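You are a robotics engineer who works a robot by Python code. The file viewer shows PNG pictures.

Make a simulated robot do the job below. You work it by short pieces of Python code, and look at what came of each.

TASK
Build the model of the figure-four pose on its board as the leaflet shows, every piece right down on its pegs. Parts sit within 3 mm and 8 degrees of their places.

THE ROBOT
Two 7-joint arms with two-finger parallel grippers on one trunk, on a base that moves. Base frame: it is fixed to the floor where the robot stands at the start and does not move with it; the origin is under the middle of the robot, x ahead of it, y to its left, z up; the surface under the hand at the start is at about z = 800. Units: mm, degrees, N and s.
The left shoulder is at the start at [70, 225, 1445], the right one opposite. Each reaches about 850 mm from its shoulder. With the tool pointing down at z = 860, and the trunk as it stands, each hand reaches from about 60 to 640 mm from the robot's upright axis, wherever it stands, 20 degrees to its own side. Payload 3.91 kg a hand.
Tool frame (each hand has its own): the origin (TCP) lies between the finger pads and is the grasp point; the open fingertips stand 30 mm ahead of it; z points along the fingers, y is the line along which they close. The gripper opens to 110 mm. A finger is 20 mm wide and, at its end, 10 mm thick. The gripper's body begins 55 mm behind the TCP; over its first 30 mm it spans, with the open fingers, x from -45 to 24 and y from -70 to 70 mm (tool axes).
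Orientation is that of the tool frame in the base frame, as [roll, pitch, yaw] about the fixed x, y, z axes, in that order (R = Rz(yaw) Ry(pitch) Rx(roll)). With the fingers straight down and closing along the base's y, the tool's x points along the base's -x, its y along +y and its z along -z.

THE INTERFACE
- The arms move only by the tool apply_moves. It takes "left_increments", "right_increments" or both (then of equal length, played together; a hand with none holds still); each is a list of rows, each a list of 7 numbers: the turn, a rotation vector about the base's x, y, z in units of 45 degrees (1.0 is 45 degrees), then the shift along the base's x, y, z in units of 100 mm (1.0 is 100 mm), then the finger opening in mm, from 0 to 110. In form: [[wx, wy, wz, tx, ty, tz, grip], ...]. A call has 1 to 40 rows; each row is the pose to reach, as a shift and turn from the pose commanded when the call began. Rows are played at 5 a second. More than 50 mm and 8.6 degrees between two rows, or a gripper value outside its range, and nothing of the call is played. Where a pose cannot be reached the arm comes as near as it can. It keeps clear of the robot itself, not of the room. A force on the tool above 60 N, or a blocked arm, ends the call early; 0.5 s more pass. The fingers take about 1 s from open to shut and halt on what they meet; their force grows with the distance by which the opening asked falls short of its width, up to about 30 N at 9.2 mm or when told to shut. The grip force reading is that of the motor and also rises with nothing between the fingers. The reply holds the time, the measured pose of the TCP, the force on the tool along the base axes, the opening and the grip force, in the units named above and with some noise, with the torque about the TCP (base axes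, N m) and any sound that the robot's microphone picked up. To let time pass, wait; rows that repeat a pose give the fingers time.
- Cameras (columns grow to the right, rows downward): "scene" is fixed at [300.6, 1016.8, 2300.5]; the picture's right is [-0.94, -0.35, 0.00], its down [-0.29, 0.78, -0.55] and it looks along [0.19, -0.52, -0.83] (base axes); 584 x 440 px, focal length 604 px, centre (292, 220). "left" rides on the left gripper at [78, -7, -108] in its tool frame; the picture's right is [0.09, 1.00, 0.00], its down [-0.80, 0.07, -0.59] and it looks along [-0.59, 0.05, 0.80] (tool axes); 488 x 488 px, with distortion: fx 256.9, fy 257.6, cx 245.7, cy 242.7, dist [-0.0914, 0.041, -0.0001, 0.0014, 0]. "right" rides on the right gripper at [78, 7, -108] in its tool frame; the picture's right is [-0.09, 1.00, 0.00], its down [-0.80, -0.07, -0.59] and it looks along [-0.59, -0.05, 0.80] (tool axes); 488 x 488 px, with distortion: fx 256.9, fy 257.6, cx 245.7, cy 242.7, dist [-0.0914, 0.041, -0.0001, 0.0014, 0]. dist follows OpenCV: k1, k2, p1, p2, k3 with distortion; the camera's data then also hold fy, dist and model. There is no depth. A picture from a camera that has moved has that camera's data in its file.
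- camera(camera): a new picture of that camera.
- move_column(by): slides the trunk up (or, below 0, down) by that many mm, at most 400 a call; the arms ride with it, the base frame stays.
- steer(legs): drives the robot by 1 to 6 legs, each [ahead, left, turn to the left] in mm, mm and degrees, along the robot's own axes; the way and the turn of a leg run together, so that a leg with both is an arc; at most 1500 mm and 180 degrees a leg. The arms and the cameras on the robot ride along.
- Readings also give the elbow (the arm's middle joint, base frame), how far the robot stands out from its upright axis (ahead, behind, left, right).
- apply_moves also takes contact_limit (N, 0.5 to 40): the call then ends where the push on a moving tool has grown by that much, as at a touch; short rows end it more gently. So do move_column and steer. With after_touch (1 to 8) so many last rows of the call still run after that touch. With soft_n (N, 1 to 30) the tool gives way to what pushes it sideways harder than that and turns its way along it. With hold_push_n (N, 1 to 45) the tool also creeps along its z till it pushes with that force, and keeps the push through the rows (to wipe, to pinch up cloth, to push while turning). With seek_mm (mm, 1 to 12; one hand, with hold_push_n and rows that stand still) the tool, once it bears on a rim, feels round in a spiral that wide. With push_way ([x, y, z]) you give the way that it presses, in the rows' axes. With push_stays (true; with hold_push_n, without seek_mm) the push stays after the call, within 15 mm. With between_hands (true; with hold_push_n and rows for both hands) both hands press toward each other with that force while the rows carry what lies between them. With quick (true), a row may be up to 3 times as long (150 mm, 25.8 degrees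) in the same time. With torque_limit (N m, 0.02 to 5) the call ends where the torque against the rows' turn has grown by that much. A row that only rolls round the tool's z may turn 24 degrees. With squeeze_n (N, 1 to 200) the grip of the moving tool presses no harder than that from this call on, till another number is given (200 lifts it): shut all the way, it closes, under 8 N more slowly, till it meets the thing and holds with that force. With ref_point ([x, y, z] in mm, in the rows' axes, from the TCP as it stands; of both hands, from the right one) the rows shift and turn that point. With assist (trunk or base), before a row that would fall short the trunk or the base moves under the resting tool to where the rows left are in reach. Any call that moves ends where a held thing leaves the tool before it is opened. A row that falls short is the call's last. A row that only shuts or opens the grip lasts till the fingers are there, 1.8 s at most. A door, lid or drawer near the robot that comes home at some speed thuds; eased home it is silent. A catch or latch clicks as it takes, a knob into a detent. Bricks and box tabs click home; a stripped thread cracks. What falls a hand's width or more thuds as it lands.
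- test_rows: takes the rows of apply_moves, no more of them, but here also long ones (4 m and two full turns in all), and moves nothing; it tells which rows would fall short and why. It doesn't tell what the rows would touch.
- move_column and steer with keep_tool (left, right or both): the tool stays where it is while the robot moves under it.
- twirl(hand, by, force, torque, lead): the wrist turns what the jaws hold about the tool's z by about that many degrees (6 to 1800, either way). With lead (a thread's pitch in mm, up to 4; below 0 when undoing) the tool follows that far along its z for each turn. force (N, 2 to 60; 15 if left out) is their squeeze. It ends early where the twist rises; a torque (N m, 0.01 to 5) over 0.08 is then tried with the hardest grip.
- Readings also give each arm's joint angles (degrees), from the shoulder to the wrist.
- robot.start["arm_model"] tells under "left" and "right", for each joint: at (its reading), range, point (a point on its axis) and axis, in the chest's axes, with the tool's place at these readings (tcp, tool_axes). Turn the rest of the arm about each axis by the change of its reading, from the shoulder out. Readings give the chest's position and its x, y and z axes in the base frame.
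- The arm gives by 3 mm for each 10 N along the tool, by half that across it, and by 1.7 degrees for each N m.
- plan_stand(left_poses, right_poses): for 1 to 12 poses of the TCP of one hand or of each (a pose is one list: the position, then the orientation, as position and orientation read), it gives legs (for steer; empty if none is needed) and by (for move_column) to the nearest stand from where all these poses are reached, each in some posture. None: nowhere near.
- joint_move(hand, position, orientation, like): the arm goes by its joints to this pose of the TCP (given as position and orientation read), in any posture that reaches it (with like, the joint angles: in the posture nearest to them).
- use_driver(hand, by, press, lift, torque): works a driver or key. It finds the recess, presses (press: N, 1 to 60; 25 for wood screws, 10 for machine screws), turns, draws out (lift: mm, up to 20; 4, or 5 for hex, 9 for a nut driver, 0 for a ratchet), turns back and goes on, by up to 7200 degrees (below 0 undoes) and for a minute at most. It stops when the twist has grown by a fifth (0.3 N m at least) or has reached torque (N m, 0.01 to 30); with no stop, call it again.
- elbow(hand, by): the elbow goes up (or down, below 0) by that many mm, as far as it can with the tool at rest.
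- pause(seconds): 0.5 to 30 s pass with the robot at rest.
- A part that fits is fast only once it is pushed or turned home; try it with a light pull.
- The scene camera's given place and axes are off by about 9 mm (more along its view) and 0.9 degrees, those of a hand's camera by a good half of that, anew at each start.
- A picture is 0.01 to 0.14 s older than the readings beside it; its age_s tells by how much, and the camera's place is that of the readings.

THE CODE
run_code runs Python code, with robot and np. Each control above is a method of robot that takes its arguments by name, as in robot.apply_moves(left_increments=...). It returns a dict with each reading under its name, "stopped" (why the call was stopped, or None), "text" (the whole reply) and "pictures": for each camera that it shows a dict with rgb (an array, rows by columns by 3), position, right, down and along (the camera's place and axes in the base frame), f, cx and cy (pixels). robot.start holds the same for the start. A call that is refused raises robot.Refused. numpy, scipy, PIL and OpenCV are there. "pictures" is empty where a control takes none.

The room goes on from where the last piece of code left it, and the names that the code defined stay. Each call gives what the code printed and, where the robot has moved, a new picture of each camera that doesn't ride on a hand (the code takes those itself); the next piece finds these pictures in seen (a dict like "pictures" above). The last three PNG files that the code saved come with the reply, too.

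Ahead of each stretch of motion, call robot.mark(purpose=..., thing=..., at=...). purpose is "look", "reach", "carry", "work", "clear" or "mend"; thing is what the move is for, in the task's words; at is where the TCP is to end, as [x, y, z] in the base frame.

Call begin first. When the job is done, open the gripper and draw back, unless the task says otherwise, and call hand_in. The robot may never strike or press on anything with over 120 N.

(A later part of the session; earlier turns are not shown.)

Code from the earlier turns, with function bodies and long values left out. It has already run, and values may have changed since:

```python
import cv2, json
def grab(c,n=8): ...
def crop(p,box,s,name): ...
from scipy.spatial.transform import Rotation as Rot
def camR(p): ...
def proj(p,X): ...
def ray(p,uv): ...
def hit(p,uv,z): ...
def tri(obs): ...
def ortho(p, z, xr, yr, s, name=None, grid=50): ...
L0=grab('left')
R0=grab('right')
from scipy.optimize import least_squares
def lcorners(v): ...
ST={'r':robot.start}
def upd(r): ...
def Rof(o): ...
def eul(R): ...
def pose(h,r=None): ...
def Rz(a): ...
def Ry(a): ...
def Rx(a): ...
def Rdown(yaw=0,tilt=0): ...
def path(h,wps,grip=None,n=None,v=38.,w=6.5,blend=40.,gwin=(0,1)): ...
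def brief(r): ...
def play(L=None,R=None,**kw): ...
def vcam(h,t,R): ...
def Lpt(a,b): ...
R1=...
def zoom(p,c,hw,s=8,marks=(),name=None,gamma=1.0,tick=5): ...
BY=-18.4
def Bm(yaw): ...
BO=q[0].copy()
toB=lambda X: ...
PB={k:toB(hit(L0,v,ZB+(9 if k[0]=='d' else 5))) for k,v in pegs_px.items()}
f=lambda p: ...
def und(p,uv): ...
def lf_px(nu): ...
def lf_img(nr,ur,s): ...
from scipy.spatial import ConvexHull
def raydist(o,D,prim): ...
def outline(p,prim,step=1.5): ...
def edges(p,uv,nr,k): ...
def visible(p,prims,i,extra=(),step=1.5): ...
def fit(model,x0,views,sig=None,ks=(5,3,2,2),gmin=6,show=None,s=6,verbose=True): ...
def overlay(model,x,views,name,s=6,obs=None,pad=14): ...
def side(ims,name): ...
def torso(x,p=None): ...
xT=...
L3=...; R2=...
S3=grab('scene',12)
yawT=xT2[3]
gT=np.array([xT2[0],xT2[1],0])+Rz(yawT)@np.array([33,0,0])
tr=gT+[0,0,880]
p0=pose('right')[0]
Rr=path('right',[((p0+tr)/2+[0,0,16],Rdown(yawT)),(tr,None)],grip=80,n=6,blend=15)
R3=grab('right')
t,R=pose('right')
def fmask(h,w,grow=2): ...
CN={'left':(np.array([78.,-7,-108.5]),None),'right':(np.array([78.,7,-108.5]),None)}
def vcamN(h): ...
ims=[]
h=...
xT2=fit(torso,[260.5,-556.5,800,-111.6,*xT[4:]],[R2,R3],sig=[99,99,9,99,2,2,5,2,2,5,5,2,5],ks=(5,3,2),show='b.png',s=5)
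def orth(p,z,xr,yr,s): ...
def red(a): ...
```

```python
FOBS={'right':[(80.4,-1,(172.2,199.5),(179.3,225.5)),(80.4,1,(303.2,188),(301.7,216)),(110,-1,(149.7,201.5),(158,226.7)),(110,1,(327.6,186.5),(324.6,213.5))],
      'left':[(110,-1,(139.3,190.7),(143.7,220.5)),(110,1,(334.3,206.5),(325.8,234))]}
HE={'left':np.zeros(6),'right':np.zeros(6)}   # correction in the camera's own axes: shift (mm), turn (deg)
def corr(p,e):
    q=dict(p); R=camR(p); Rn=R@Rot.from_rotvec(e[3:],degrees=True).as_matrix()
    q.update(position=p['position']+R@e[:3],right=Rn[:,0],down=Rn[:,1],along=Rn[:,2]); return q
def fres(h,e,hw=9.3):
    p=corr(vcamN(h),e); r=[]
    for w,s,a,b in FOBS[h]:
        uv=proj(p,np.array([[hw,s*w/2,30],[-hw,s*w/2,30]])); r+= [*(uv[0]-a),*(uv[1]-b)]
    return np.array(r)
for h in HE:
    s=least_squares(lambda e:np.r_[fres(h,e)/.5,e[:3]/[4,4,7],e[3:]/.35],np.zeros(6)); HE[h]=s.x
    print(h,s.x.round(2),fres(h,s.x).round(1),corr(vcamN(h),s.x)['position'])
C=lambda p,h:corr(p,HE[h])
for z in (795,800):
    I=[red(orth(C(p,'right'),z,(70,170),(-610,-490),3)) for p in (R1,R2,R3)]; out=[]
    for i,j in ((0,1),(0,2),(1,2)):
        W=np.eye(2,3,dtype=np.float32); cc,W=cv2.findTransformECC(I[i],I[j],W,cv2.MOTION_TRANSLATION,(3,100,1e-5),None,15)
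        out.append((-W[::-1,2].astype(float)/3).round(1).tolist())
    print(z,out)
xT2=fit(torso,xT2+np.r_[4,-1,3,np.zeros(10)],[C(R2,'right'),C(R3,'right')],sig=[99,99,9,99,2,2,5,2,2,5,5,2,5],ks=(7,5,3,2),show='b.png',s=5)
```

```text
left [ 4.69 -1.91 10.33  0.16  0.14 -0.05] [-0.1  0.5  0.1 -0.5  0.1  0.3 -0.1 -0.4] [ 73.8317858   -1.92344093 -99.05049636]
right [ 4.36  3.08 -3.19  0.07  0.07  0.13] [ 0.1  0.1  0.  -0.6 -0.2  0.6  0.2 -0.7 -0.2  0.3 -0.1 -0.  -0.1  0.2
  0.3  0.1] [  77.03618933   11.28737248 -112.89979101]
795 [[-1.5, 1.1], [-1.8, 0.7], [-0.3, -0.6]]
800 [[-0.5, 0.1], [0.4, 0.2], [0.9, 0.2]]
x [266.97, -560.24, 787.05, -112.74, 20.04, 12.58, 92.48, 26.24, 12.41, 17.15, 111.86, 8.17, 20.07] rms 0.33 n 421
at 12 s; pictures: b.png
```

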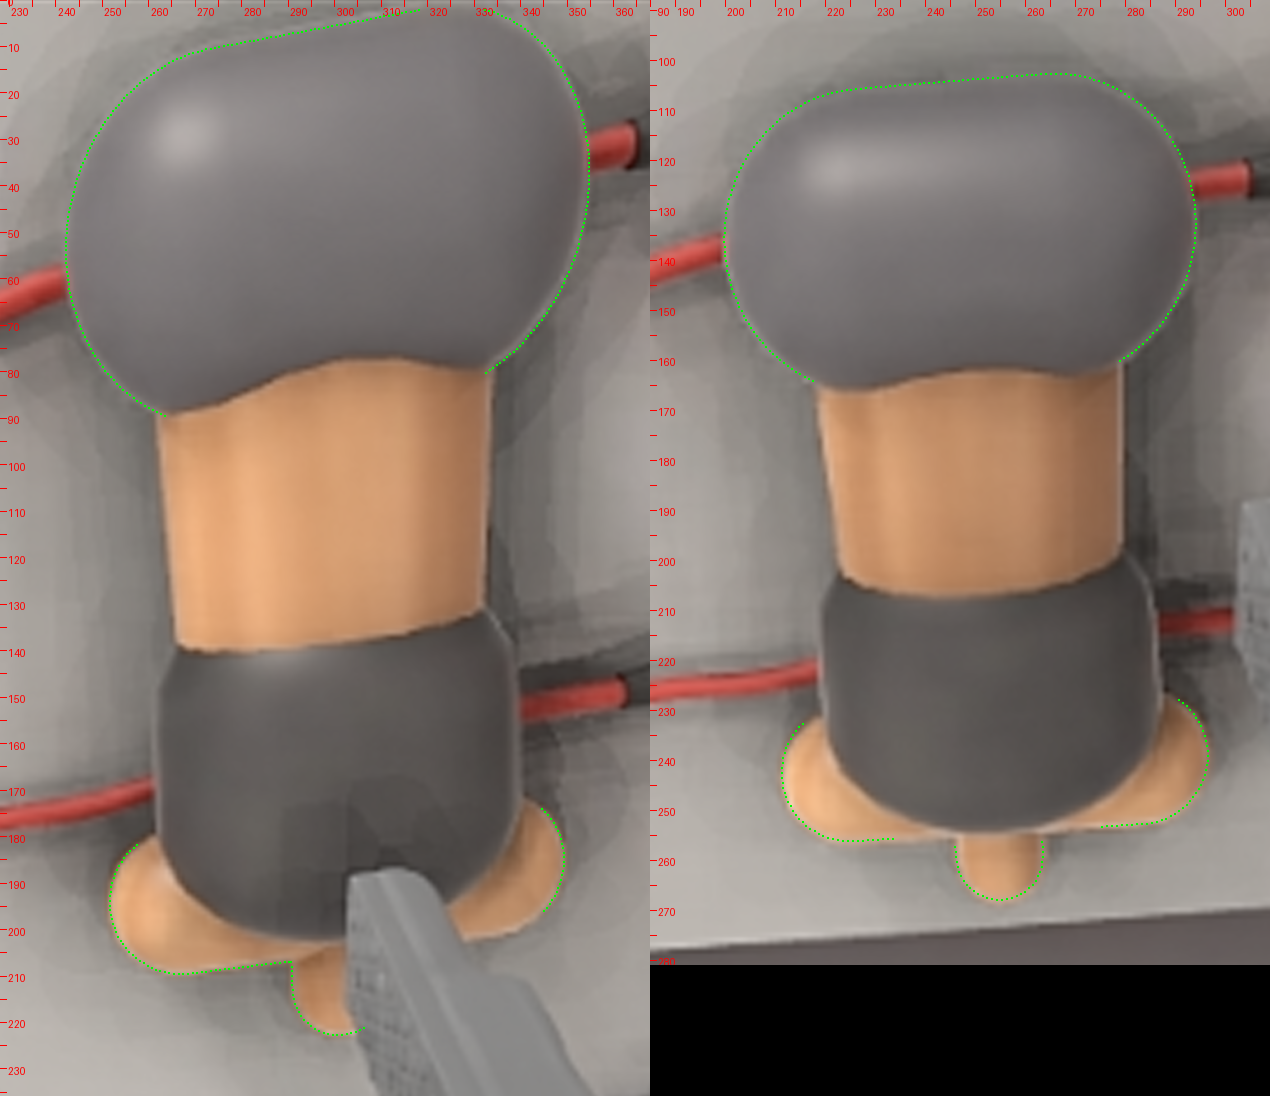

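```python
def rel(d,g,n=1,rv=(0,0,0)): return [[*(np.array(rv,float)/45*(i+1)/n).tolist(),*(np.array(d,float)/100*(i+1)/n).tolist(),float(g)] for i in range(n)]
def tool_from_cam(p,h):
    R=camR(p)@CN[h][1].T; U,_,V=np.linalg.svd(R); R=U@V; return p['position']-R@CN[h][0],R
yawT=xT2[3]; gT=np.array([xT2[0],xT2[1],0])+Rz(yawT)@np.array([32,0,0])
robot.mark(purpose='reach',thing='torso',at=[float(gT[0]),float(gT[1]),831.])
r=play(None,path('right',[(gT+[0,0,837],Rdown(yawT))],grip=68,n=5))
r=play(None,rel((0,0,-12),68,10),contact_limit=2.0)
R4=grab('right'); print(tool_from_cam(R4,'right')[0])
zoom(R4,(244,160),(244,160),3,name='a.png',tick=10)
```

```text
left [470.7, 299.1, 999.8] [-180.0, -0.2, 179.7] F [-0.2, 0.4, 0.8] T [0.0, -0.01, -0.02] w 110.0 0.1 q [69.1, 52.8, -95.5, 86.3, -66.9, -11.1, 121.6]
right [253.8, -587.8, 837.8] [-179.9, 0.4, 67.5] F [-0.1, 0.0, -0.2] T [0.01, 0.02, 0.0] w 67.8 0.1 q [9.7, 6.8, 66.1, 61.9, 19.5, -70.8, 27.8]
t 13.8 base [-0.4, 0.4, 0.2] chest [4.2, -0.7, 1449.7] stopped: None
  | right joints allow a turn about the tool's z of: [250.0, -350.0]
left [470.8, 299.0, 999.6] [-180.0, -0.2, 179.7] F [-0.6, 0.2, 0.1] T [0.02, 0.02, -0.01] w 110.0 0.1 q [69.1, 52.8, -95.5, 86.3, -66.9, -11.0, 121.6]
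right [253.0, -588.4, 830.4] [-180.0, 0.4, 67.5] F [-0.1, 0.0, 1.3] T [-0.02, -0.05, -0.02] w 67.8 0.0 q [10.2, 7.5, 66.7, 59.6, 18.9, -69.3, 27.9]
t 16.0 base [-0.4, 0.4, 0.2] chest [4.2, -0.6, 1449.7] stopped: stopped in row 8 (right hand): the force on the tool changed by as much as was asked; the commanded pose now lies on the row's line, as far along as the tool got
  | right joints allow a turn about the tool's z of: [240.0, -360.0]
  | stopped in row 8 (right hand): the force on the tool changed by as much as was asked; the commanded pose now lies on the row's line, as far along as the tool got
[ 254.4230249  -590.70240433  831.1211919 ]
at 16 s; pictures: scene, a.png
```

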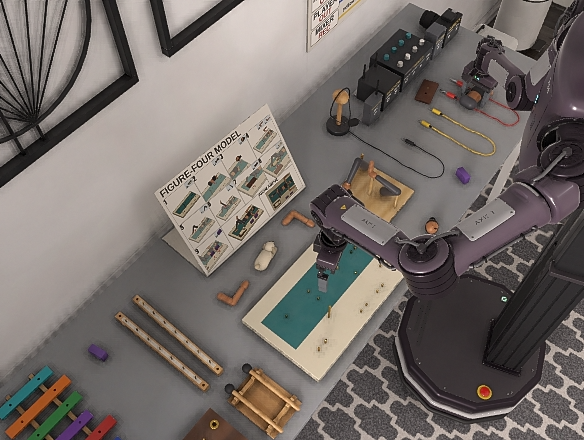

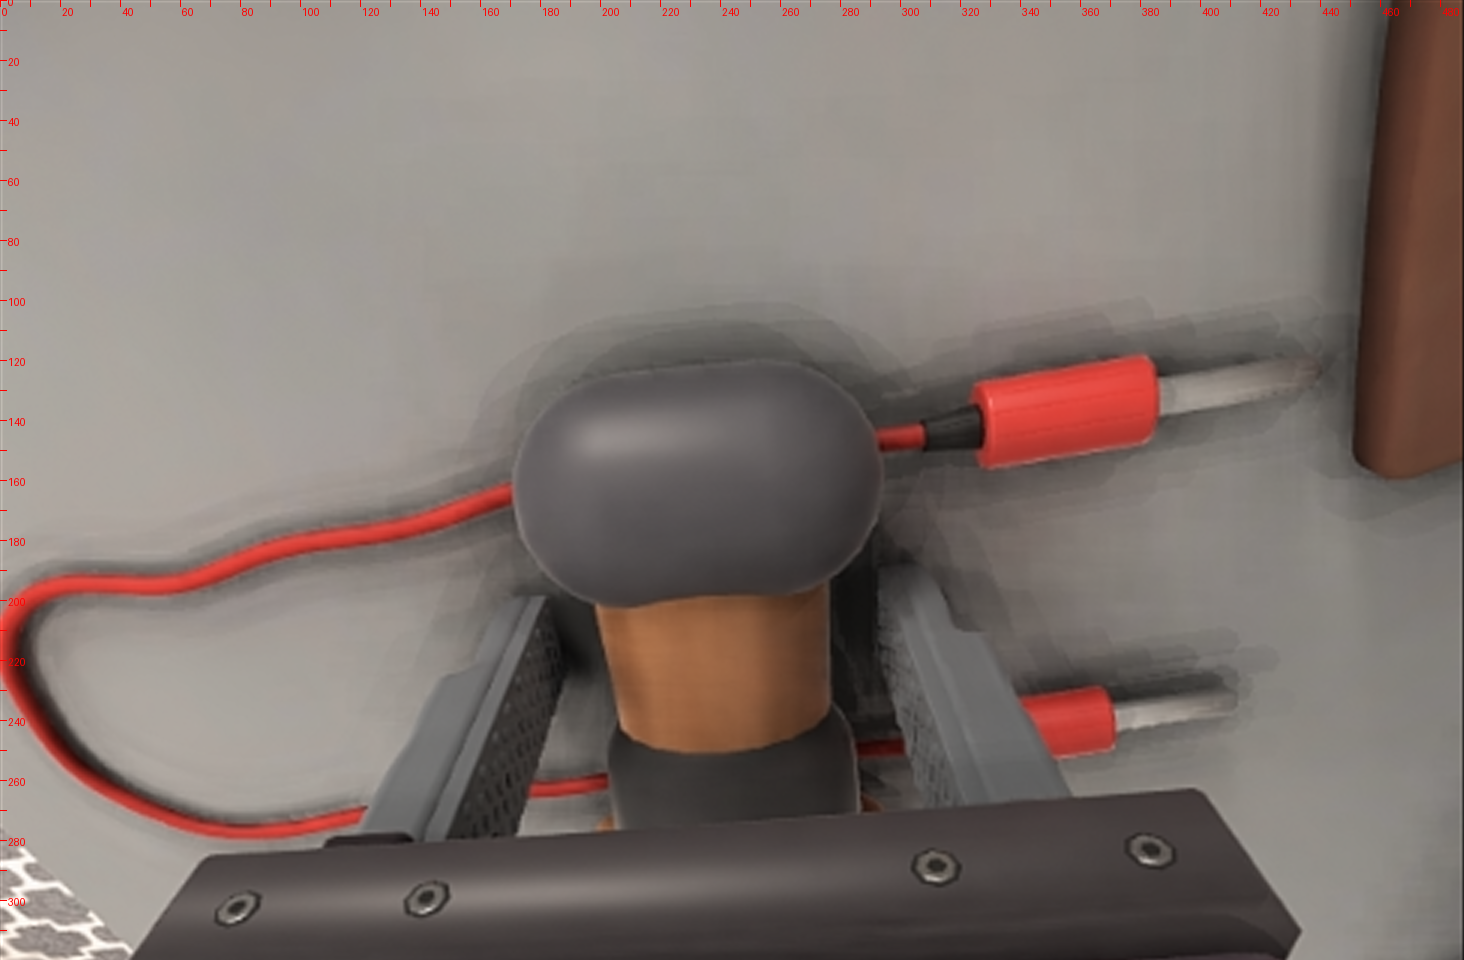

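```python
def withT(p,h,t,o):
    R=Rof(o); q=dict(p); Rc=R@CN[h][1]; q.update(position=np.array(t)+R@CN[h][0],right=Rc[:,0],down=Rc[:,1],along=Rc[:,2]); return q
RT=[((212.2,-551.3,984.5),(180,0,60.1)),((196.2,-613.2,880.1),(180,0,64.4)),((247.9,-586.8,879.7),(179.8,-.1,68.3)),((253.0,-588.4,830.4),(-180,.4,67.5))]
for p,(t,o) in zip((R1,R2,R3,R4),RT):
    a,R=tool_from_cam(p,'right'); print(a.round(1),eul(R).round(2),t,o)
for nm,V in (('cam',[R1,R2,R3,R4]),('tcp',[withT(p,'right',*a) for p,a in zip((R1,R2,R3,R4),RT)])):
    V=[C(p,'right') for p in V]
    for z in (800,802,804):
        I=[red(orth(p,z,(85,150),(-610,-490),3)) for p in V]; out=[]
        for i,j in ((0,1),(0,2),(0,3)):
            W=np.eye(2,3,dtype=np.float32); cc,W=cv2.findTransformECC(I[i],I[j],W,cv2.MOTION_TRANSLATION,(3,100,1e-5),None,15)
            out.append((-W[::-1,2].astype(float)/3).round(1).tolist())
        I=[red(orth(p,z+3,(300,350),(-600,-555),3)) for p in V]
        for i,j in ((0,2),(0,3)):
            W=np.eye(2,3,dtype=np.float32); cc,W=cv2.findTransformECC(I[i],I[j],W,cv2.MOTION_TRANSLATION,(3,100,1e-5),None,15)
            out.append((-W[::-1,2].astype(float)/3).round(1).tolist())
        print(nm,z,out)
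    V[3]['mask']=fmask('right',67.8)
    x=fit(torso,xT2,V[1:],sig=[99,99,9,99,2,2,5,2,2,5,5,2,5],ks=(5,3,2),show='b.png',s=5)
```

```text
[ 212.4 -551.4  985.5] [-1.7994e+02  1.3000e-01  6.0020e+01] (212.2, -551.3, 984.5) (180, 0, 60.1)
[ 194.7 -613.1  879.7] [1.7998e+02 1.4000e-01 6.4380e+01] (196.2, -613.2, 880.1) (180, 0, 64.4)
[ 247.  -587.1  880.1] [1.7982e+02 2.0000e-02 6.8310e+01] (247.9, -586.8, 879.7) (179.8, -0.1, 68.3)
[ 254.4 -590.7  831.1] [-179.92    0.3    67.58] (253.0, -588.4, 830.4) (-180, 0.4, 67.5)
cam 800 [[-0.5, 0.1], [0.4, 0.2], [-0.8, -1.6], [0.3, 0.2], [0.8, -1.9]]
cam 802 [[-0.1, -0.3], [1.3, 0.1], [1.0, -1.7], [0.3, 0.2], [0.7, -1.7]]
cam 804 [[0.4, -0.7], [2.2, -0.0], [2.8, -1.8], [0.3, 0.2], [0.7, -1.5]]
x [266.82, -560.06, 791.65, -112.66, 19.25, 12.78, 92.45, 26.27, 12.32, 12.81, 111.67, 8.03, 16.16] rms 0.4 n 494
tcp 800 [[-0.2, -0.3], [1.1, 0.3], [-1.7, 0.4], [1.2, -0.1], [-0.8, -0.3]]
tcp 802 [[0.3, -0.7], [2.0, 0.1], [0.1, 0.3], [1.2, -0.1], [-0.8, -0.1]]
tcp 804 [[0.7, -1.1], [2.9, 0.0], [1.9, 0.3], [1.2, -0.1], [-0.9, 0.2]]
x [268.15, -559.78, 789.75, -112.62, 19.67, 12.64, 92.16, 26.29, 12.2, 15.33, 111.96, 8.0, 17.55] rms 0.37 n 457
at 16 s; pictures: b.png
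```

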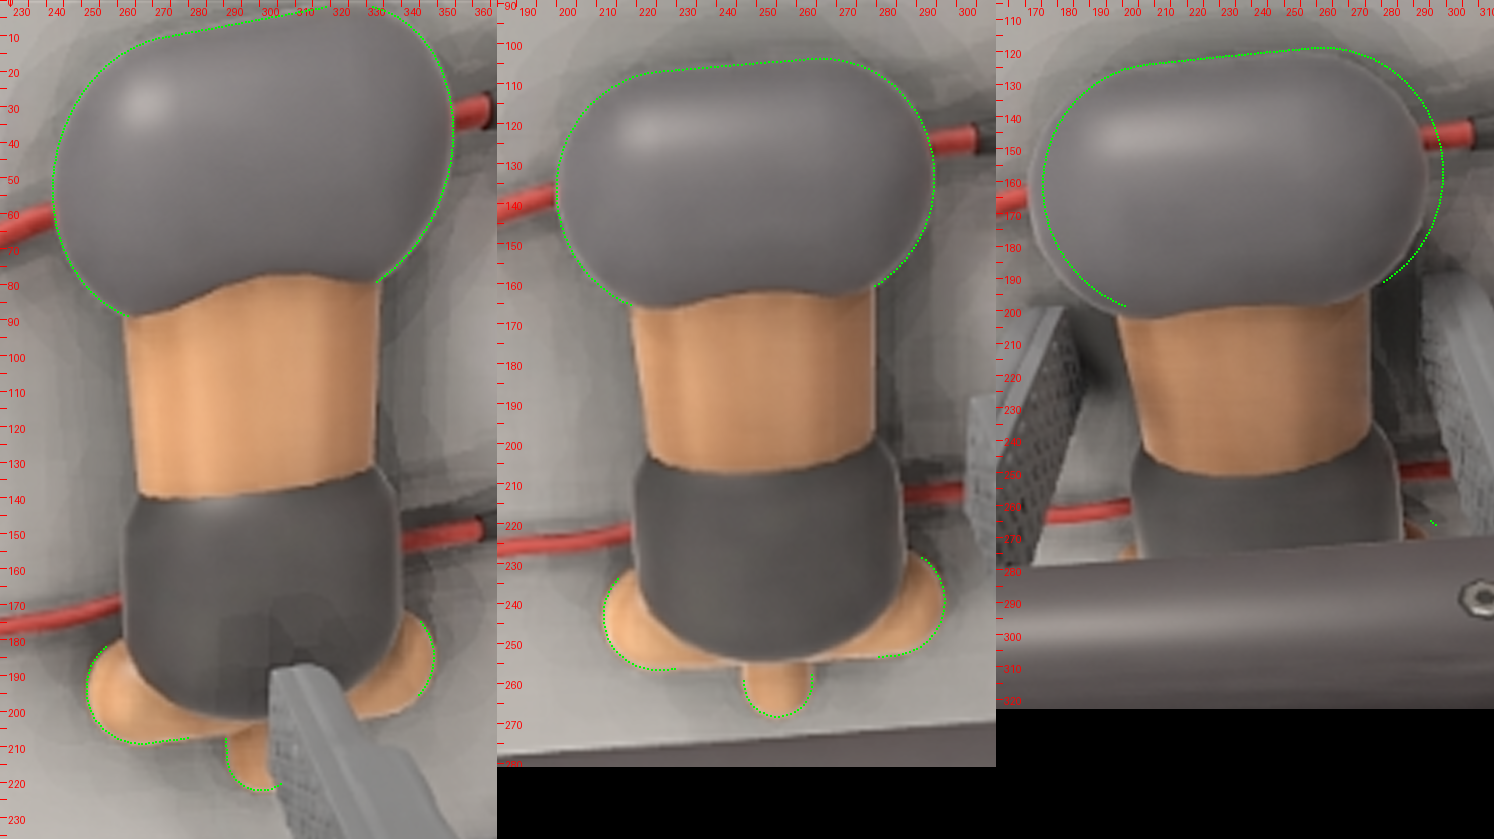

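```python
def shot(h,n=8):
    p=grab(h,n); r=ST['r']; t,R=pose(h); a,Ra=tool_from_cam(p,h)
    tm=(t+a)/2; Rm=Rot.from_matrix(np.array([R,Ra])).mean().as_matrix(); Rc=Rm@CN[h][1]
    p.update(position=tm+Rm@CN[h][0],right=Rc[:,0],down=Rc[:,1],along=Rc[:,2],t=tm,R=Rm,h=h,w=r[h+'_gripper_width'])
    p['mask']=fmask(h,p['w']); print('shot',h,tm.round(1),eul(Rm).round(2),'diff',(a-t).round(1)); return p
def vcamC(h): return corr(vcamN(h),HE[h])
def fmask(h,w,grow=2):
    p=vcamC(h); m=np.zeros((488,488),np.uint8)
    for s in (-1,1):
        P=np.array([[x,s*(w/2+y),z] for x in (-10,10) for y,z in ((0,30),(9,30),(0,-40),(20,-40),(18,0))])
        cv2.fillConvexPoly(m,cv2.convexHull(proj(p,P).round().astype(np.int32)),1)
    if h=='right': cv2.fillPoly(m,[np.int32([(68,284),(400,262),(435,310),(487,330),(487,487),(0,487),(0,350)])],1)
    else: cv2.fillPoly(m,[np.int32([(0,290),(20,274),(60,274),(60,285),(400,304),(435,304),(487,380),(487,487),(0,487)])],1)
    return cv2.dilate(m,np.ones((2*grow+1,2*grow+1),np.uint8))>0
robot.mark(purpose='reach',thing='torso',at=[254.,-589.5,832.5])
r=play(None,[[0,0,0,0,0,.02,66],[0,0,0,0,0,.02,0]],squeeze_n=25)
R5=shot('right')
zoom(R5,(244,160),(244,160),3,name='a.png',tick=10)
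```

```text
left [470.8, 299.2, 999.7] [-180.0, -0.2, 179.7] F [0.4, -0.3, 0.9] T [0.0, -0.01, 0.04] w 110.0 0.0 q [69.1, 52.8, -95.5, 86.3, -66.9, -11.1, 121.6]
right [255.1, -588.7, 833.0] [-179.8, 0.2, 67.5] F [0.6, -0.2, -0.6] T [0.03, 0.03, -0.02] w 43.2 23.2 q [10.2, 7.6, 66.6, 59.9, 19.1, -69.9, 27.9]
t 18.3 base [-0.4, 0.4, 0.2] chest [4.2, -0.5, 1449.7] stopped: None
  | right joints allow a turn about the tool's z of: [240.0, -360.0]
shot right [ 254.3 -588.8  833. ] [-1.7975e+02  1.6000e-01  6.7480e+01] diff [-1.6 -0.1 -0. ]
at 18 s; pictures: scene, a.png
```

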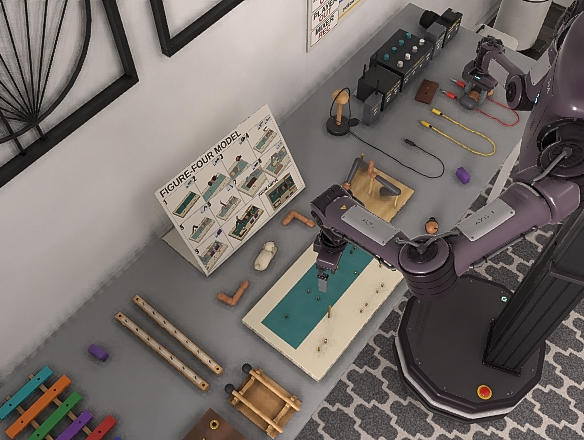

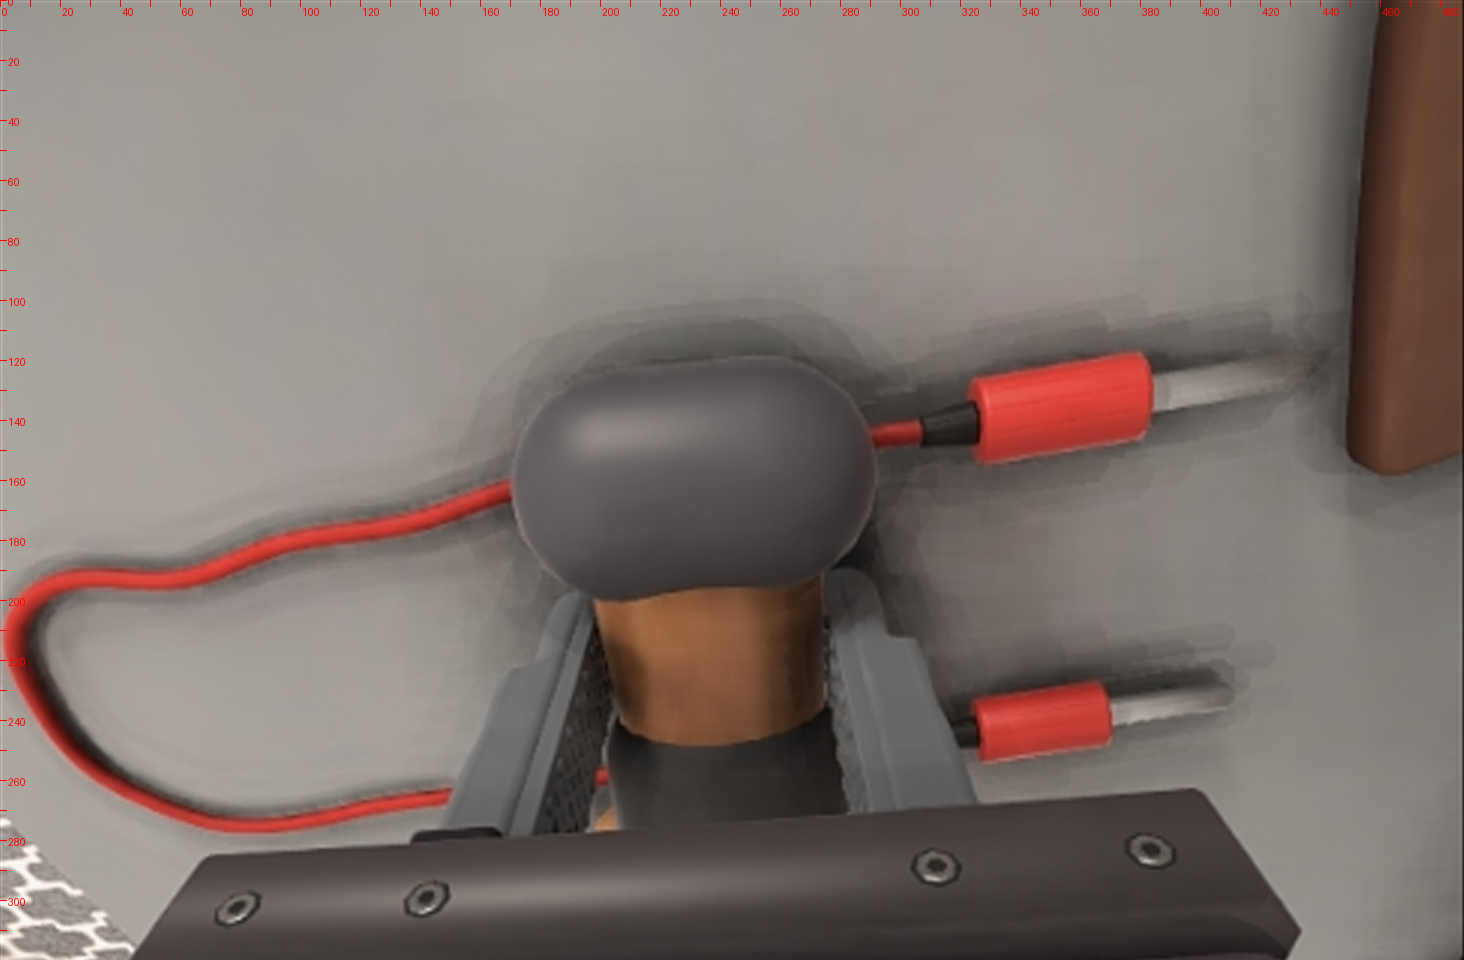

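```python
for x in (60,100,140):
    d=ray(S3,(521,163))[0]; t=(x-S3['position'][0])/d[0]; print('trunk lower front if x=',x,(S3['position']+d*t).round())
p0,R0_=pose('right')
wp=[(p0+[0,0,60],None),((280,-420,990),Rdown(-105)),((350,-60,1000),Rdown(-90))]
Rr=path('right',wp,grip=0); print(len(Rr))
print(robot.test_rows(right_increments=Rr)['text'])
print(robot.test_rows(right_increments=path('right',wp+[((358,10,900),None),((358,10,850),None)],grip=0))['text'])
zoom(S3,(520,200),(64,130),4,name='a.png',gamma=.6)
zoom(S3,(385,195),(50,50),9,name='b.png',gamma=.8)
```

```text
trunk lower front if x= 60 [  60. -280.  895.]
trunk lower front if x= 100 [ 100.  -64. 1129.]
trunk lower front if x= 140 [ 140.  151. 1362.]
19
every row is in reach
every row is in reach
at 18 s; pictures: scene, a.png, b.png
```

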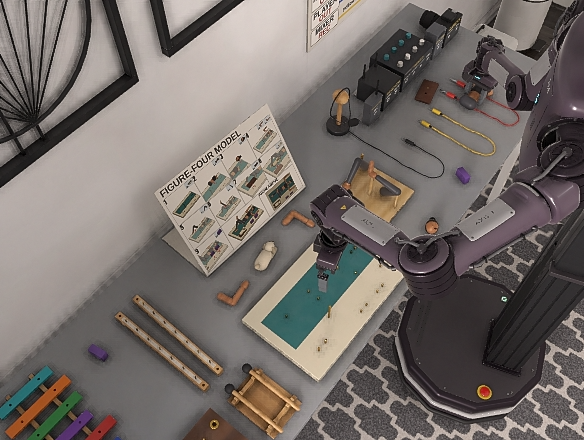

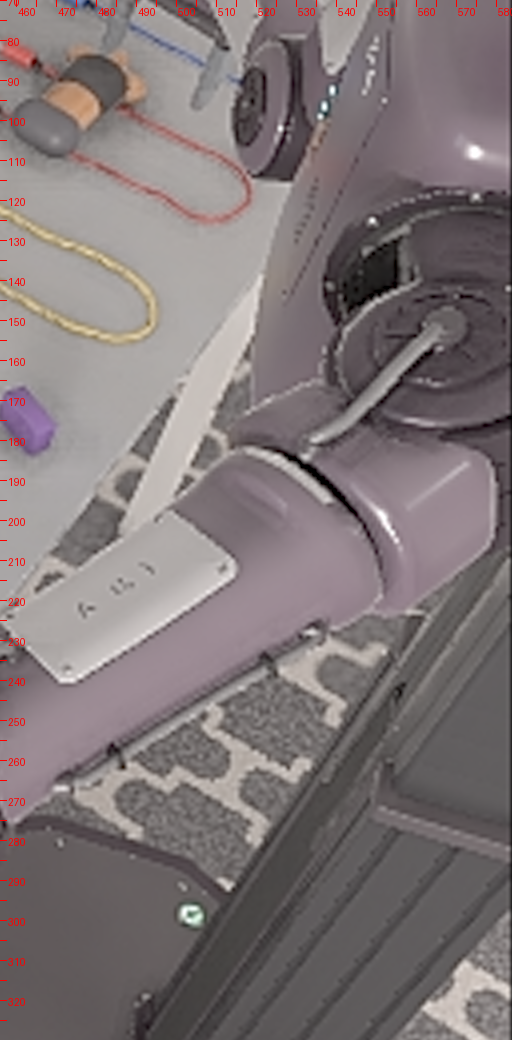

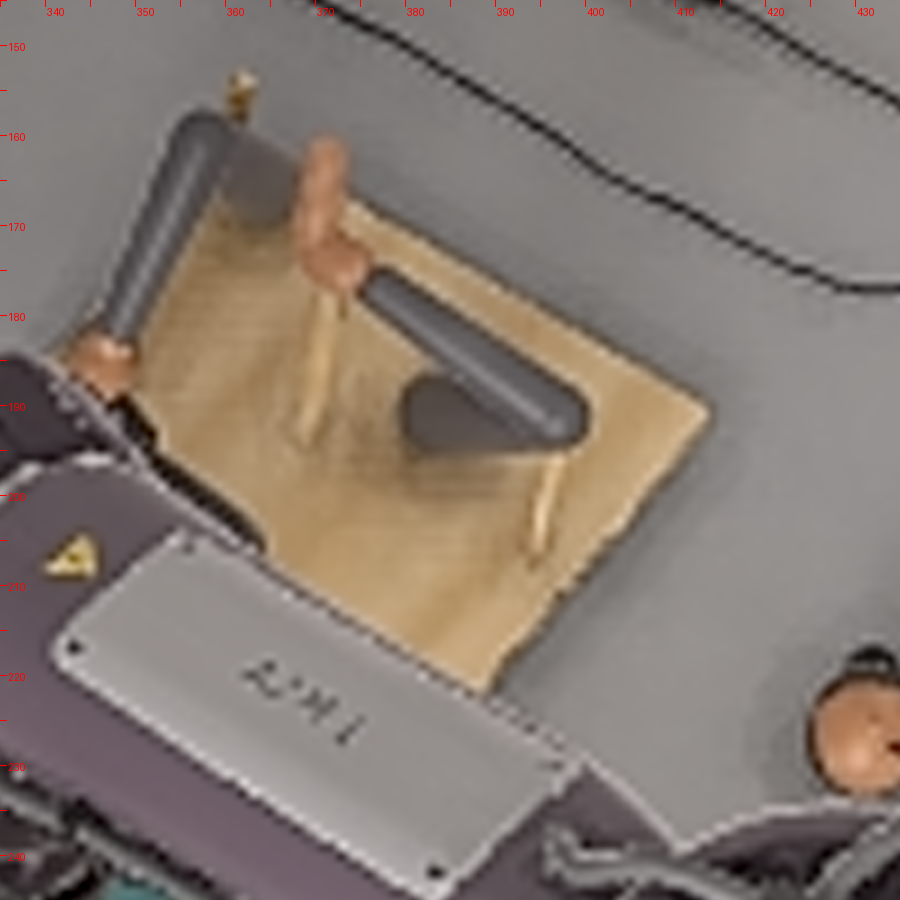

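```python
print(tri([(S3,(372.5,174.5)),(C(R0,'right'),(269.5,251))]))
def B2W(n,u,z=0): return np.array([BO[0],BO[1],0])+Rz(BY)@np.array([n,u,0])+[0,0,z]
def leg_to(xy,hd):
    x,y,h0=ST['r']['robot x, y, heading']; th=hd-h0; d=np.array([xy[0]-x,xy[1]-y,0]); v=Rz(-h0-th/2)@d/np.sinc(np.radians(th/2)/np.pi)
    return [float(v[0]),float(v[1]),float(th)]
wp=[(p0+[0,0,60],None),((280,-420,995),Rdown(-105)),((345,-60,1005),Rdown(-90))]
robot.mark(purpose='carry',thing='torso',at=[float(x) for x in B2W(158,159,853)])
r=play(None,path('right',wp,grip=0))
if r['stopped'] is None and r['right_gripper_width']>40:
    lg=leg_to(B2W(-200,150),BY); print(lg)
    r=upd(robot.steer(legs=[lg])); brief(r)
R6=shot('right'); L4=shot('left')
zoom(R6,(244,160),(244,160),3,name='a.png',tick=10); zoom(L4,(244,160),(244,160),3,name='b.png',tick=10)
```

```text
(array([461.14192912, -73.66962939, 911.59567793]), [array([-0.4, -0.9]), array([ 1.2, -2.3])])
left [471.1, 301.1, 998.6] [-180.0, -0.1, 179.7] F [0.0, -0.1, 0.0] T [0.03, 0.04, -0.02] w 110.0 0.0 q [69.1, 52.8, -95.5, 86.4, -66.9, -11.1, 121.7]
right [344.9, -60.5, 1003.1] [180.0, 0.1, 89.5] F [0.1, 0.4, -0.8] T [0.07, -0.03, 0.02] w 43.2 22.9 q [-4.2, 11.8, -42.1, 110.3, 32.5, -100.7, 101.5]
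t 22.6 base [-0.4, 0.4, 0.2] chest [4.6, 1.7, 1449.4] stopped: None
  | right joints allow a turn about the tool's z of: [90.0, -100.0]
[87.00164986242852, 367.92058661796403, -18.599999999999998]
left [690.1, 480.6, 998.2] [-179.9, -0.2, 160.9] F [0.2, 1.1, -0.1] T [0.01, -0.02, 0.02] w 110.0 0.1 q [69.1, 52.8, -95.5, 86.3, -66.9, -11.0, 121.6]
right [453.6, 179.3, 1002.5] [179.9, 0.1, 70.9] F [0.4, 1.0, -0.9] T [0.03, -0.01, 0.01] w 43.2 23.0 q [-4.1, 11.8, -42.3, 110.3, 32.5, -100.8, 101.6]
t 25.7 base [145.7, 349.0, -18.4] chest [150.7, 348.8, 1449.1] stopped: None
shot right [ 453.3  179.  1002.8] [1.7997e+02 1.3000e-01 7.0910e+01] diff [-0.6 -0.6  0.6]
shot left [689.3 481.1 998.1] [-179.9    -0.19  160.93] diff [-1.7  1.  -0.2]
at 26 s; pictures: scene, a.png, b.png
```

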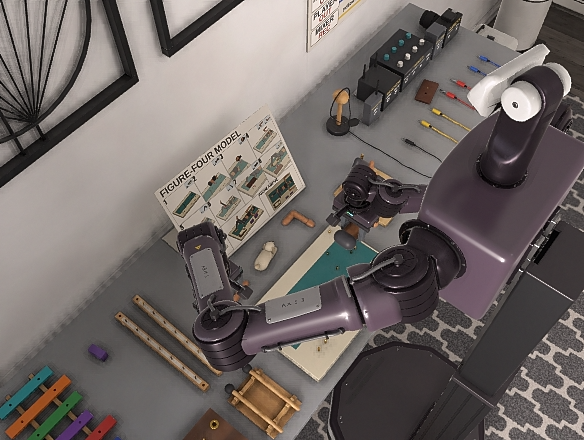

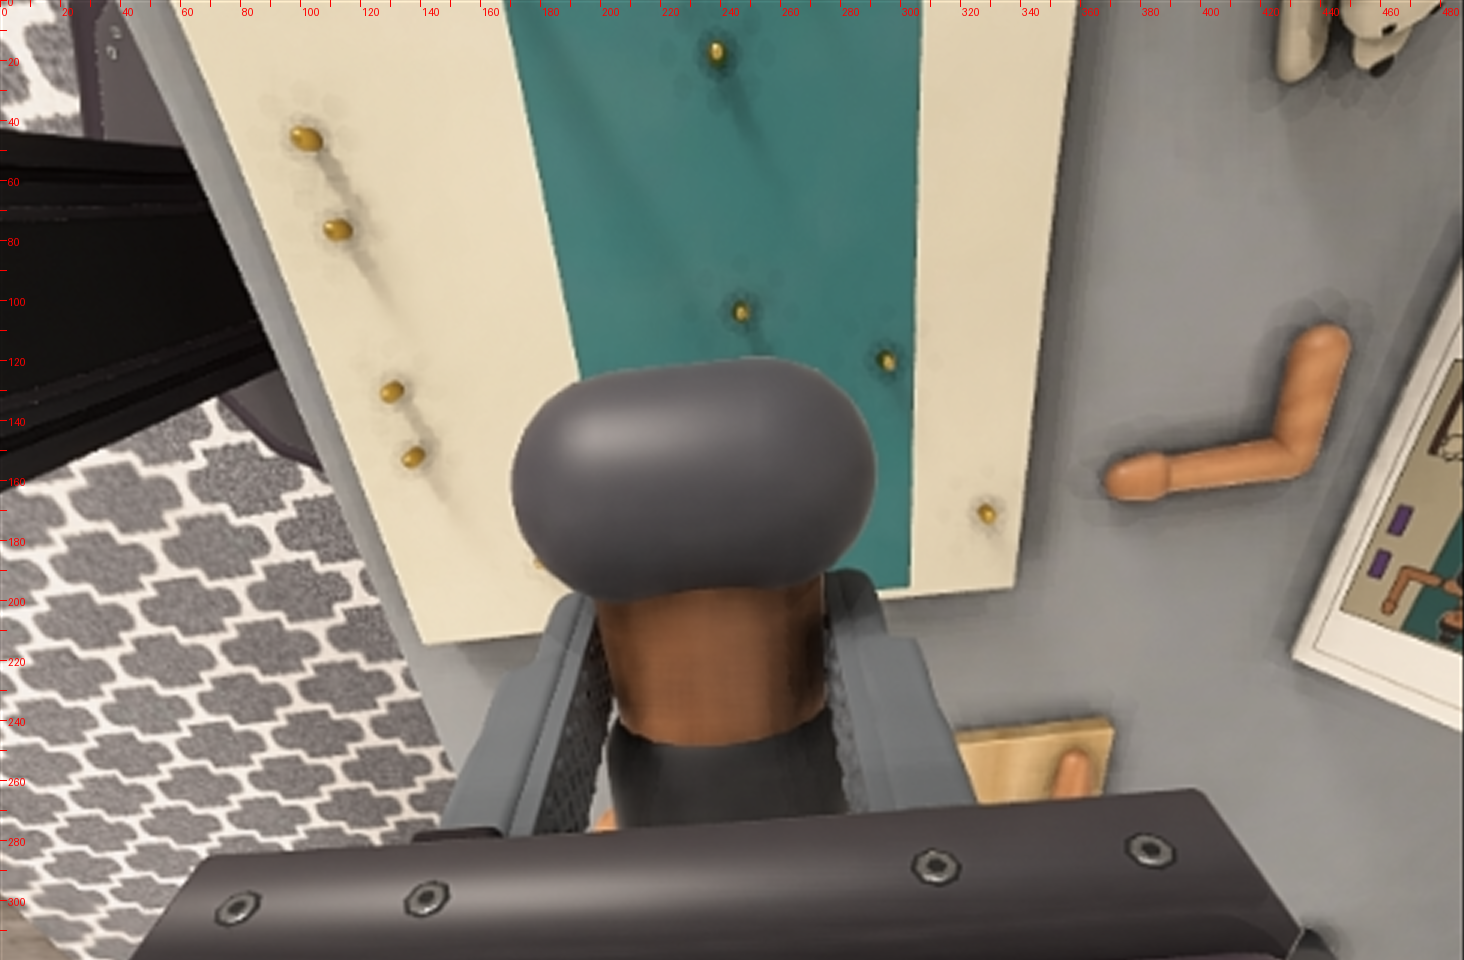

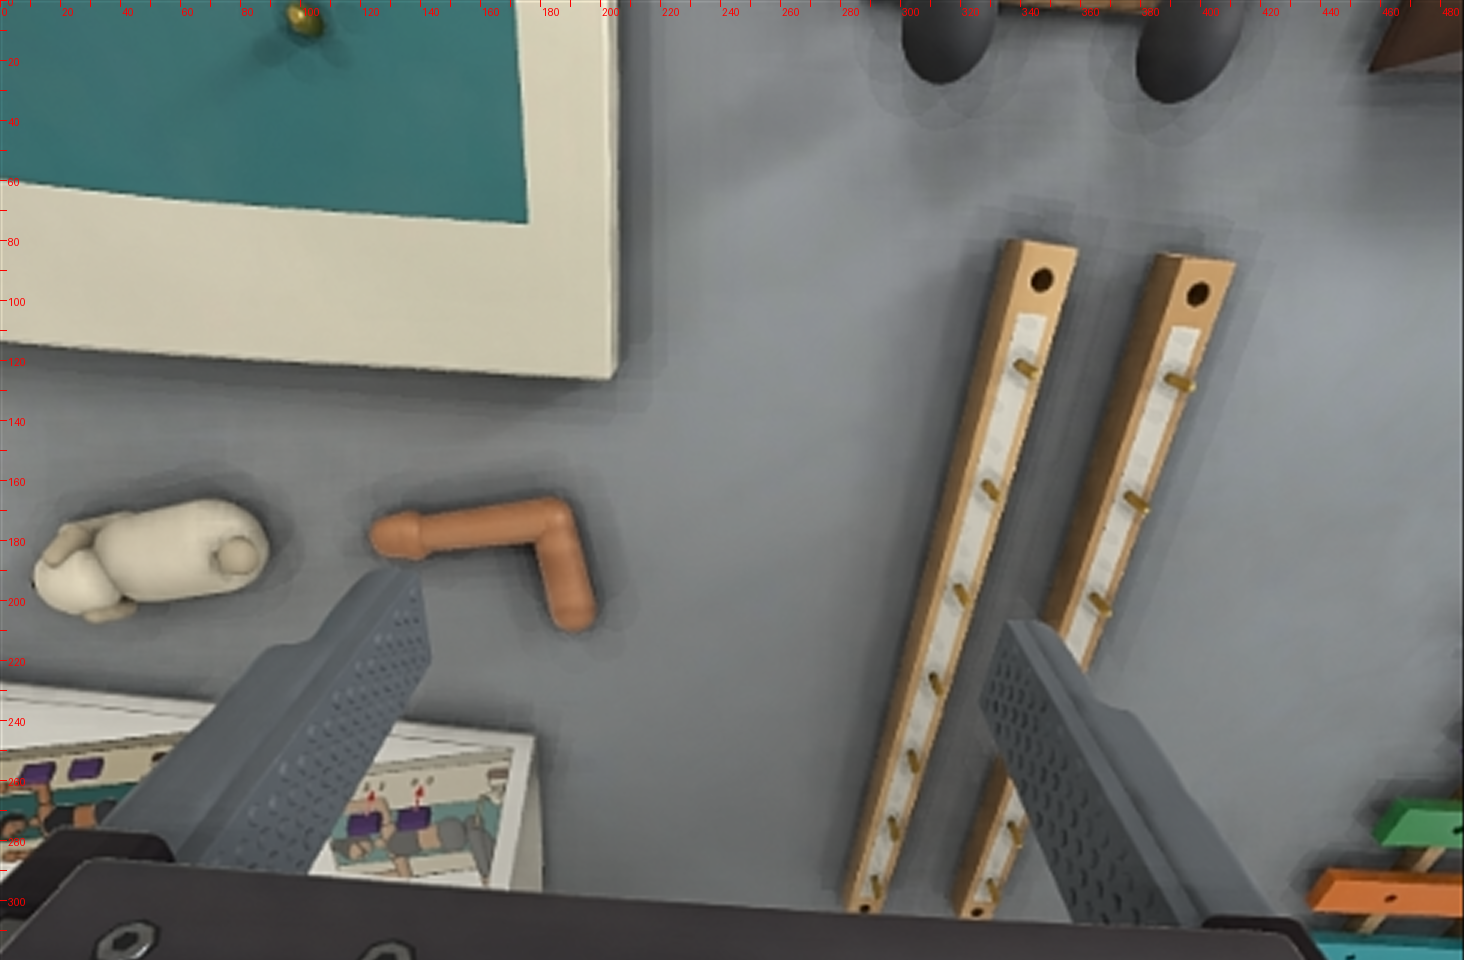

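```python
def avgT(p,h,t,o,w):
    R=Rof(o); a,Ra=tool_from_cam(p,h); tm=(np.array(t)+a)/2; Rm=Rot.from_matrix(np.array([R,Ra])).mean().as_matrix(); Rc=Rm@CN[h][1]
    q=dict(p); q.update(position=tm+Rm@CN[h][0],right=Rc[:,0],down=Rc[:,1],along=Rc[:,2],t=tm,R=Rm,h=h,w=w,mask=fmask(h,w)); return q
L0a=avgT(L0,'left',(385.3,272.1,1105.6),(-179.8,-.1,-179.9),110); L3a=avgT(L3,'left',(470.8,299.1,999.9),(-180,-.1,179.8),110)
R0a=avgT(R0,'right',(362.8,-97.8,1024.2),(-180,-.1,180),110)
R1a,R2a,R3a,R4a=[avgT(p,'right',*a,w) for p,a,w in zip((R1,R2,R3,R4),RT,(110,80.4,80.4,67.8))]
def addmask(p,poly):
    m=p['mask'].astype(np.uint8); cv2.fillPoly(m,[np.int32(poly)],1); p['mask']=m>0
TORM=[(166,150),(180,122),(255,114),(285,125),(297,155),(290,195),(290,290),(190,290),(190,200),(170,180)]
addmask(R6,TORM)
PN=list(PB.keys()); PT={k:(1 if k in('d1','d2') else 2 if k=='post' else 0) for k in PN}
BD=dict(o=np.array([286.5,141.,820.5]),yaw=-18.4,mat=np.array([97.4,218.8,4.2,382.2]),peg={k:PB[k][:2].copy() for k in PN},r=np.array([3.5,3.5,3.]),hh=np.array([10.,19.,52.]),rt=np.array([2.2,2.2,2.2]))
def bw(B,P): return B['o']+np.asarray(P)@Rz(B['yaw']).T
th=np.linspace(0,2*np.pi,24,endpoint=False); cs=np.c_[np.cos(th),np.sin(th)]
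# peg surface sample = r*A + h*Bz + rt*Cc
A_=[];B_=[];C_=[]
for c in cs:
    A_.append([*c,0]);B_.append([0,0,0]);C_.append([0,0,0])
    A_.append([*c,0]);B_.append([0,0,1]);C_.append([0,0,-2])
    for e in (20,45,70,90):
        A_.append([0,0,0]);B_.append([0,0,1]);C_.append([*(c*np.cos(np.radians(e))),np.sin(np.radians(e))-1])
PS=np.hstack([A_,B_,C_]).astype(float)
def pegpts(B,k,S):
    t=PT[k]; return np.r_[B['peg'][k],0]+B['r'][t]*S[:,:3]+B['hh'][t]*S[:,3:6]+B['rt'][t]*S[:,6:]
def matpts(B,e,s):
    n0,n1,u0,u1=B['mat']; z=np.zeros_like(s)
    return [np.c_[n0+z,u0+s*(u1-u0),z],np.c_[n1+z,u0+s*(u1-u0),z],np.c_[n0+s*(n1-n0),u0+z,z],np.c_[n0+s*(n1-n0),u1+z,z]][e]
def okpx(p,uv,m=3):
    ok=(uv>m).all(1)&(uv<487-m).all(1); ij=np.clip(uv.round().astype(int),0,487); return ok&~p['mask'][ij[:,1],ij[:,0]]
def unocc(p,X,occ):
    ok=np.ones(len(X),bool)
    if len(occ):
        D=X-p['position']; D/=np.linalg.norm(D,axis=1,keepdims=True)
        for q in occ: ok&=raydist(p['position'],D,q)>2
    return ok
def bobs(B,p,k,skip=(),occ=()):
    O=[]
    for e in range(4):
        s=np.linspace(.03,.97,120 if e<2 else 40); X=bw(B,matpts(B,e,s)); uv=proj(p,X); tg=proj(p,bw(B,matpts(B,e,s+1e-3)))-uv
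        c=(X-p['position'])@camR(p); ok=okpx(p,uv,k+2)&(np.hypot(c[:,0],c[:,1])<1.6*c[:,2])&unocc(p,X,occ)
        if ok.sum()<3: continue
        nr=np.c_[tg[:,1],-tg[:,0]][ok]; nr/=np.linalg.norm(nr,axis=1,keepdims=True); kk=min(k,2.5) if e==2 else k
        ed,g=edges(p,uv[ok],nr,kk); m=g>15
        if m.sum()>2: O.append(('m',e,s[ok][m],ed[m],nr[m]))
    for key in PN:
        if key in skip: continue
        X=bw(B,pegpts(B,key,PS)); uv=proj(p,X); c=(X[0]-p['position'])@camR(p)
        if np.hypot(c[0],c[1])>1.6*c[2] or okpx(p,uv,2).mean()<.8 or unocc(p,X,occ).mean()<.95: continue
        v=ConvexHull(uv).vertices; v=np.r_[v,v[0]]; s=np.r_[0,np.cumsum(np.linalg.norm(np.diff(uv[v],axis=0),axis=1))]
        ss=np.linspace(0,s[-1],max(14,int(s[-1]/1.2)),endpoint=False); S=np.stack([np.interp(ss,s,PS[v,j]) for j in range(9)],1)
        u=proj(p,bw(B,pegpts(B,key,S))); tg=np.roll(u,-1,0)-np.roll(u,1,0); nr=np.c_[tg[:,1],-tg[:,0]]; nr/=np.linalg.norm(nr,axis=1,keepdims=True)
        ed,g=edges(p,u,nr,min(k,2.5)); m=(g>8)&okpx(p,u,2)
        if m.sum()>6: O.append(('p',key,S[m],ed[m],nr[m]))
    return O
def bres(B,p,O):
    if not O: return np.zeros(0)
    X=np.vstack([matpts(B,k,s) if t=='m' else pegpts(B,k,s) for t,k,s,e,n in O]); E=np.vstack([o[3] for o in O]); N=np.vstack([o[4] for o in O])
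    return ((proj(p,bw(B,X))-E)*N).sum(1)
rob=lambda r,c=.5: np.sign(r)*np.sqrt(c*c*np.log1p((r/c)**2))
def pert(p,d):
    q=dict(p); Rn=Rot.from_rotvec(d[3:],degrees=True).as_matrix(); Rc=Rn@camR(p)
    q.update(position=p['t']+d[:3]+Rn@(p['position']-p['t']),right=Rc[:,0],down=Rc[:,1],along=Rc[:,2],t=p['t']+d[:3],R=Rn@p['R']); return q
def V(p): return pert(corr(p,HE[p['h']]),p.get('d',np.zeros(6)))
def bdraw(B,p,box=None,s=3,name=None):
    M=[proj(p,bw(B,matpts(B,e,np.linspace(0,1,60)))) for e in range(4)]; M=[m[(np.abs(m-244)<300).all(1)] for m in M]; M=[m for m in M if len(m)>1]
    for key in PN:
        uv=proj(p,bw(B,pegpts(B,key,PS)))
        if (np.abs(uv-244)<260).all(): v=ConvexHull(uv).vertices; M.append(uv[np.r_[v,v[0]]])
    c,hw=box or ((244,150),(244,150))
    return zoom(p,c,hw,s,marks=M,name=name,tick=10)
side([bdraw(BD,V(p),s=1.55) for p in (L0a,L3a)],'a.png'); side([bdraw(BD,V(p),s=1.55) for p in (R0a,L4)],'b.png'); bdraw(BD,V(R6),name='c.png')
```

```text
at 26 s; pictures: a.png, b.png, c.png
```

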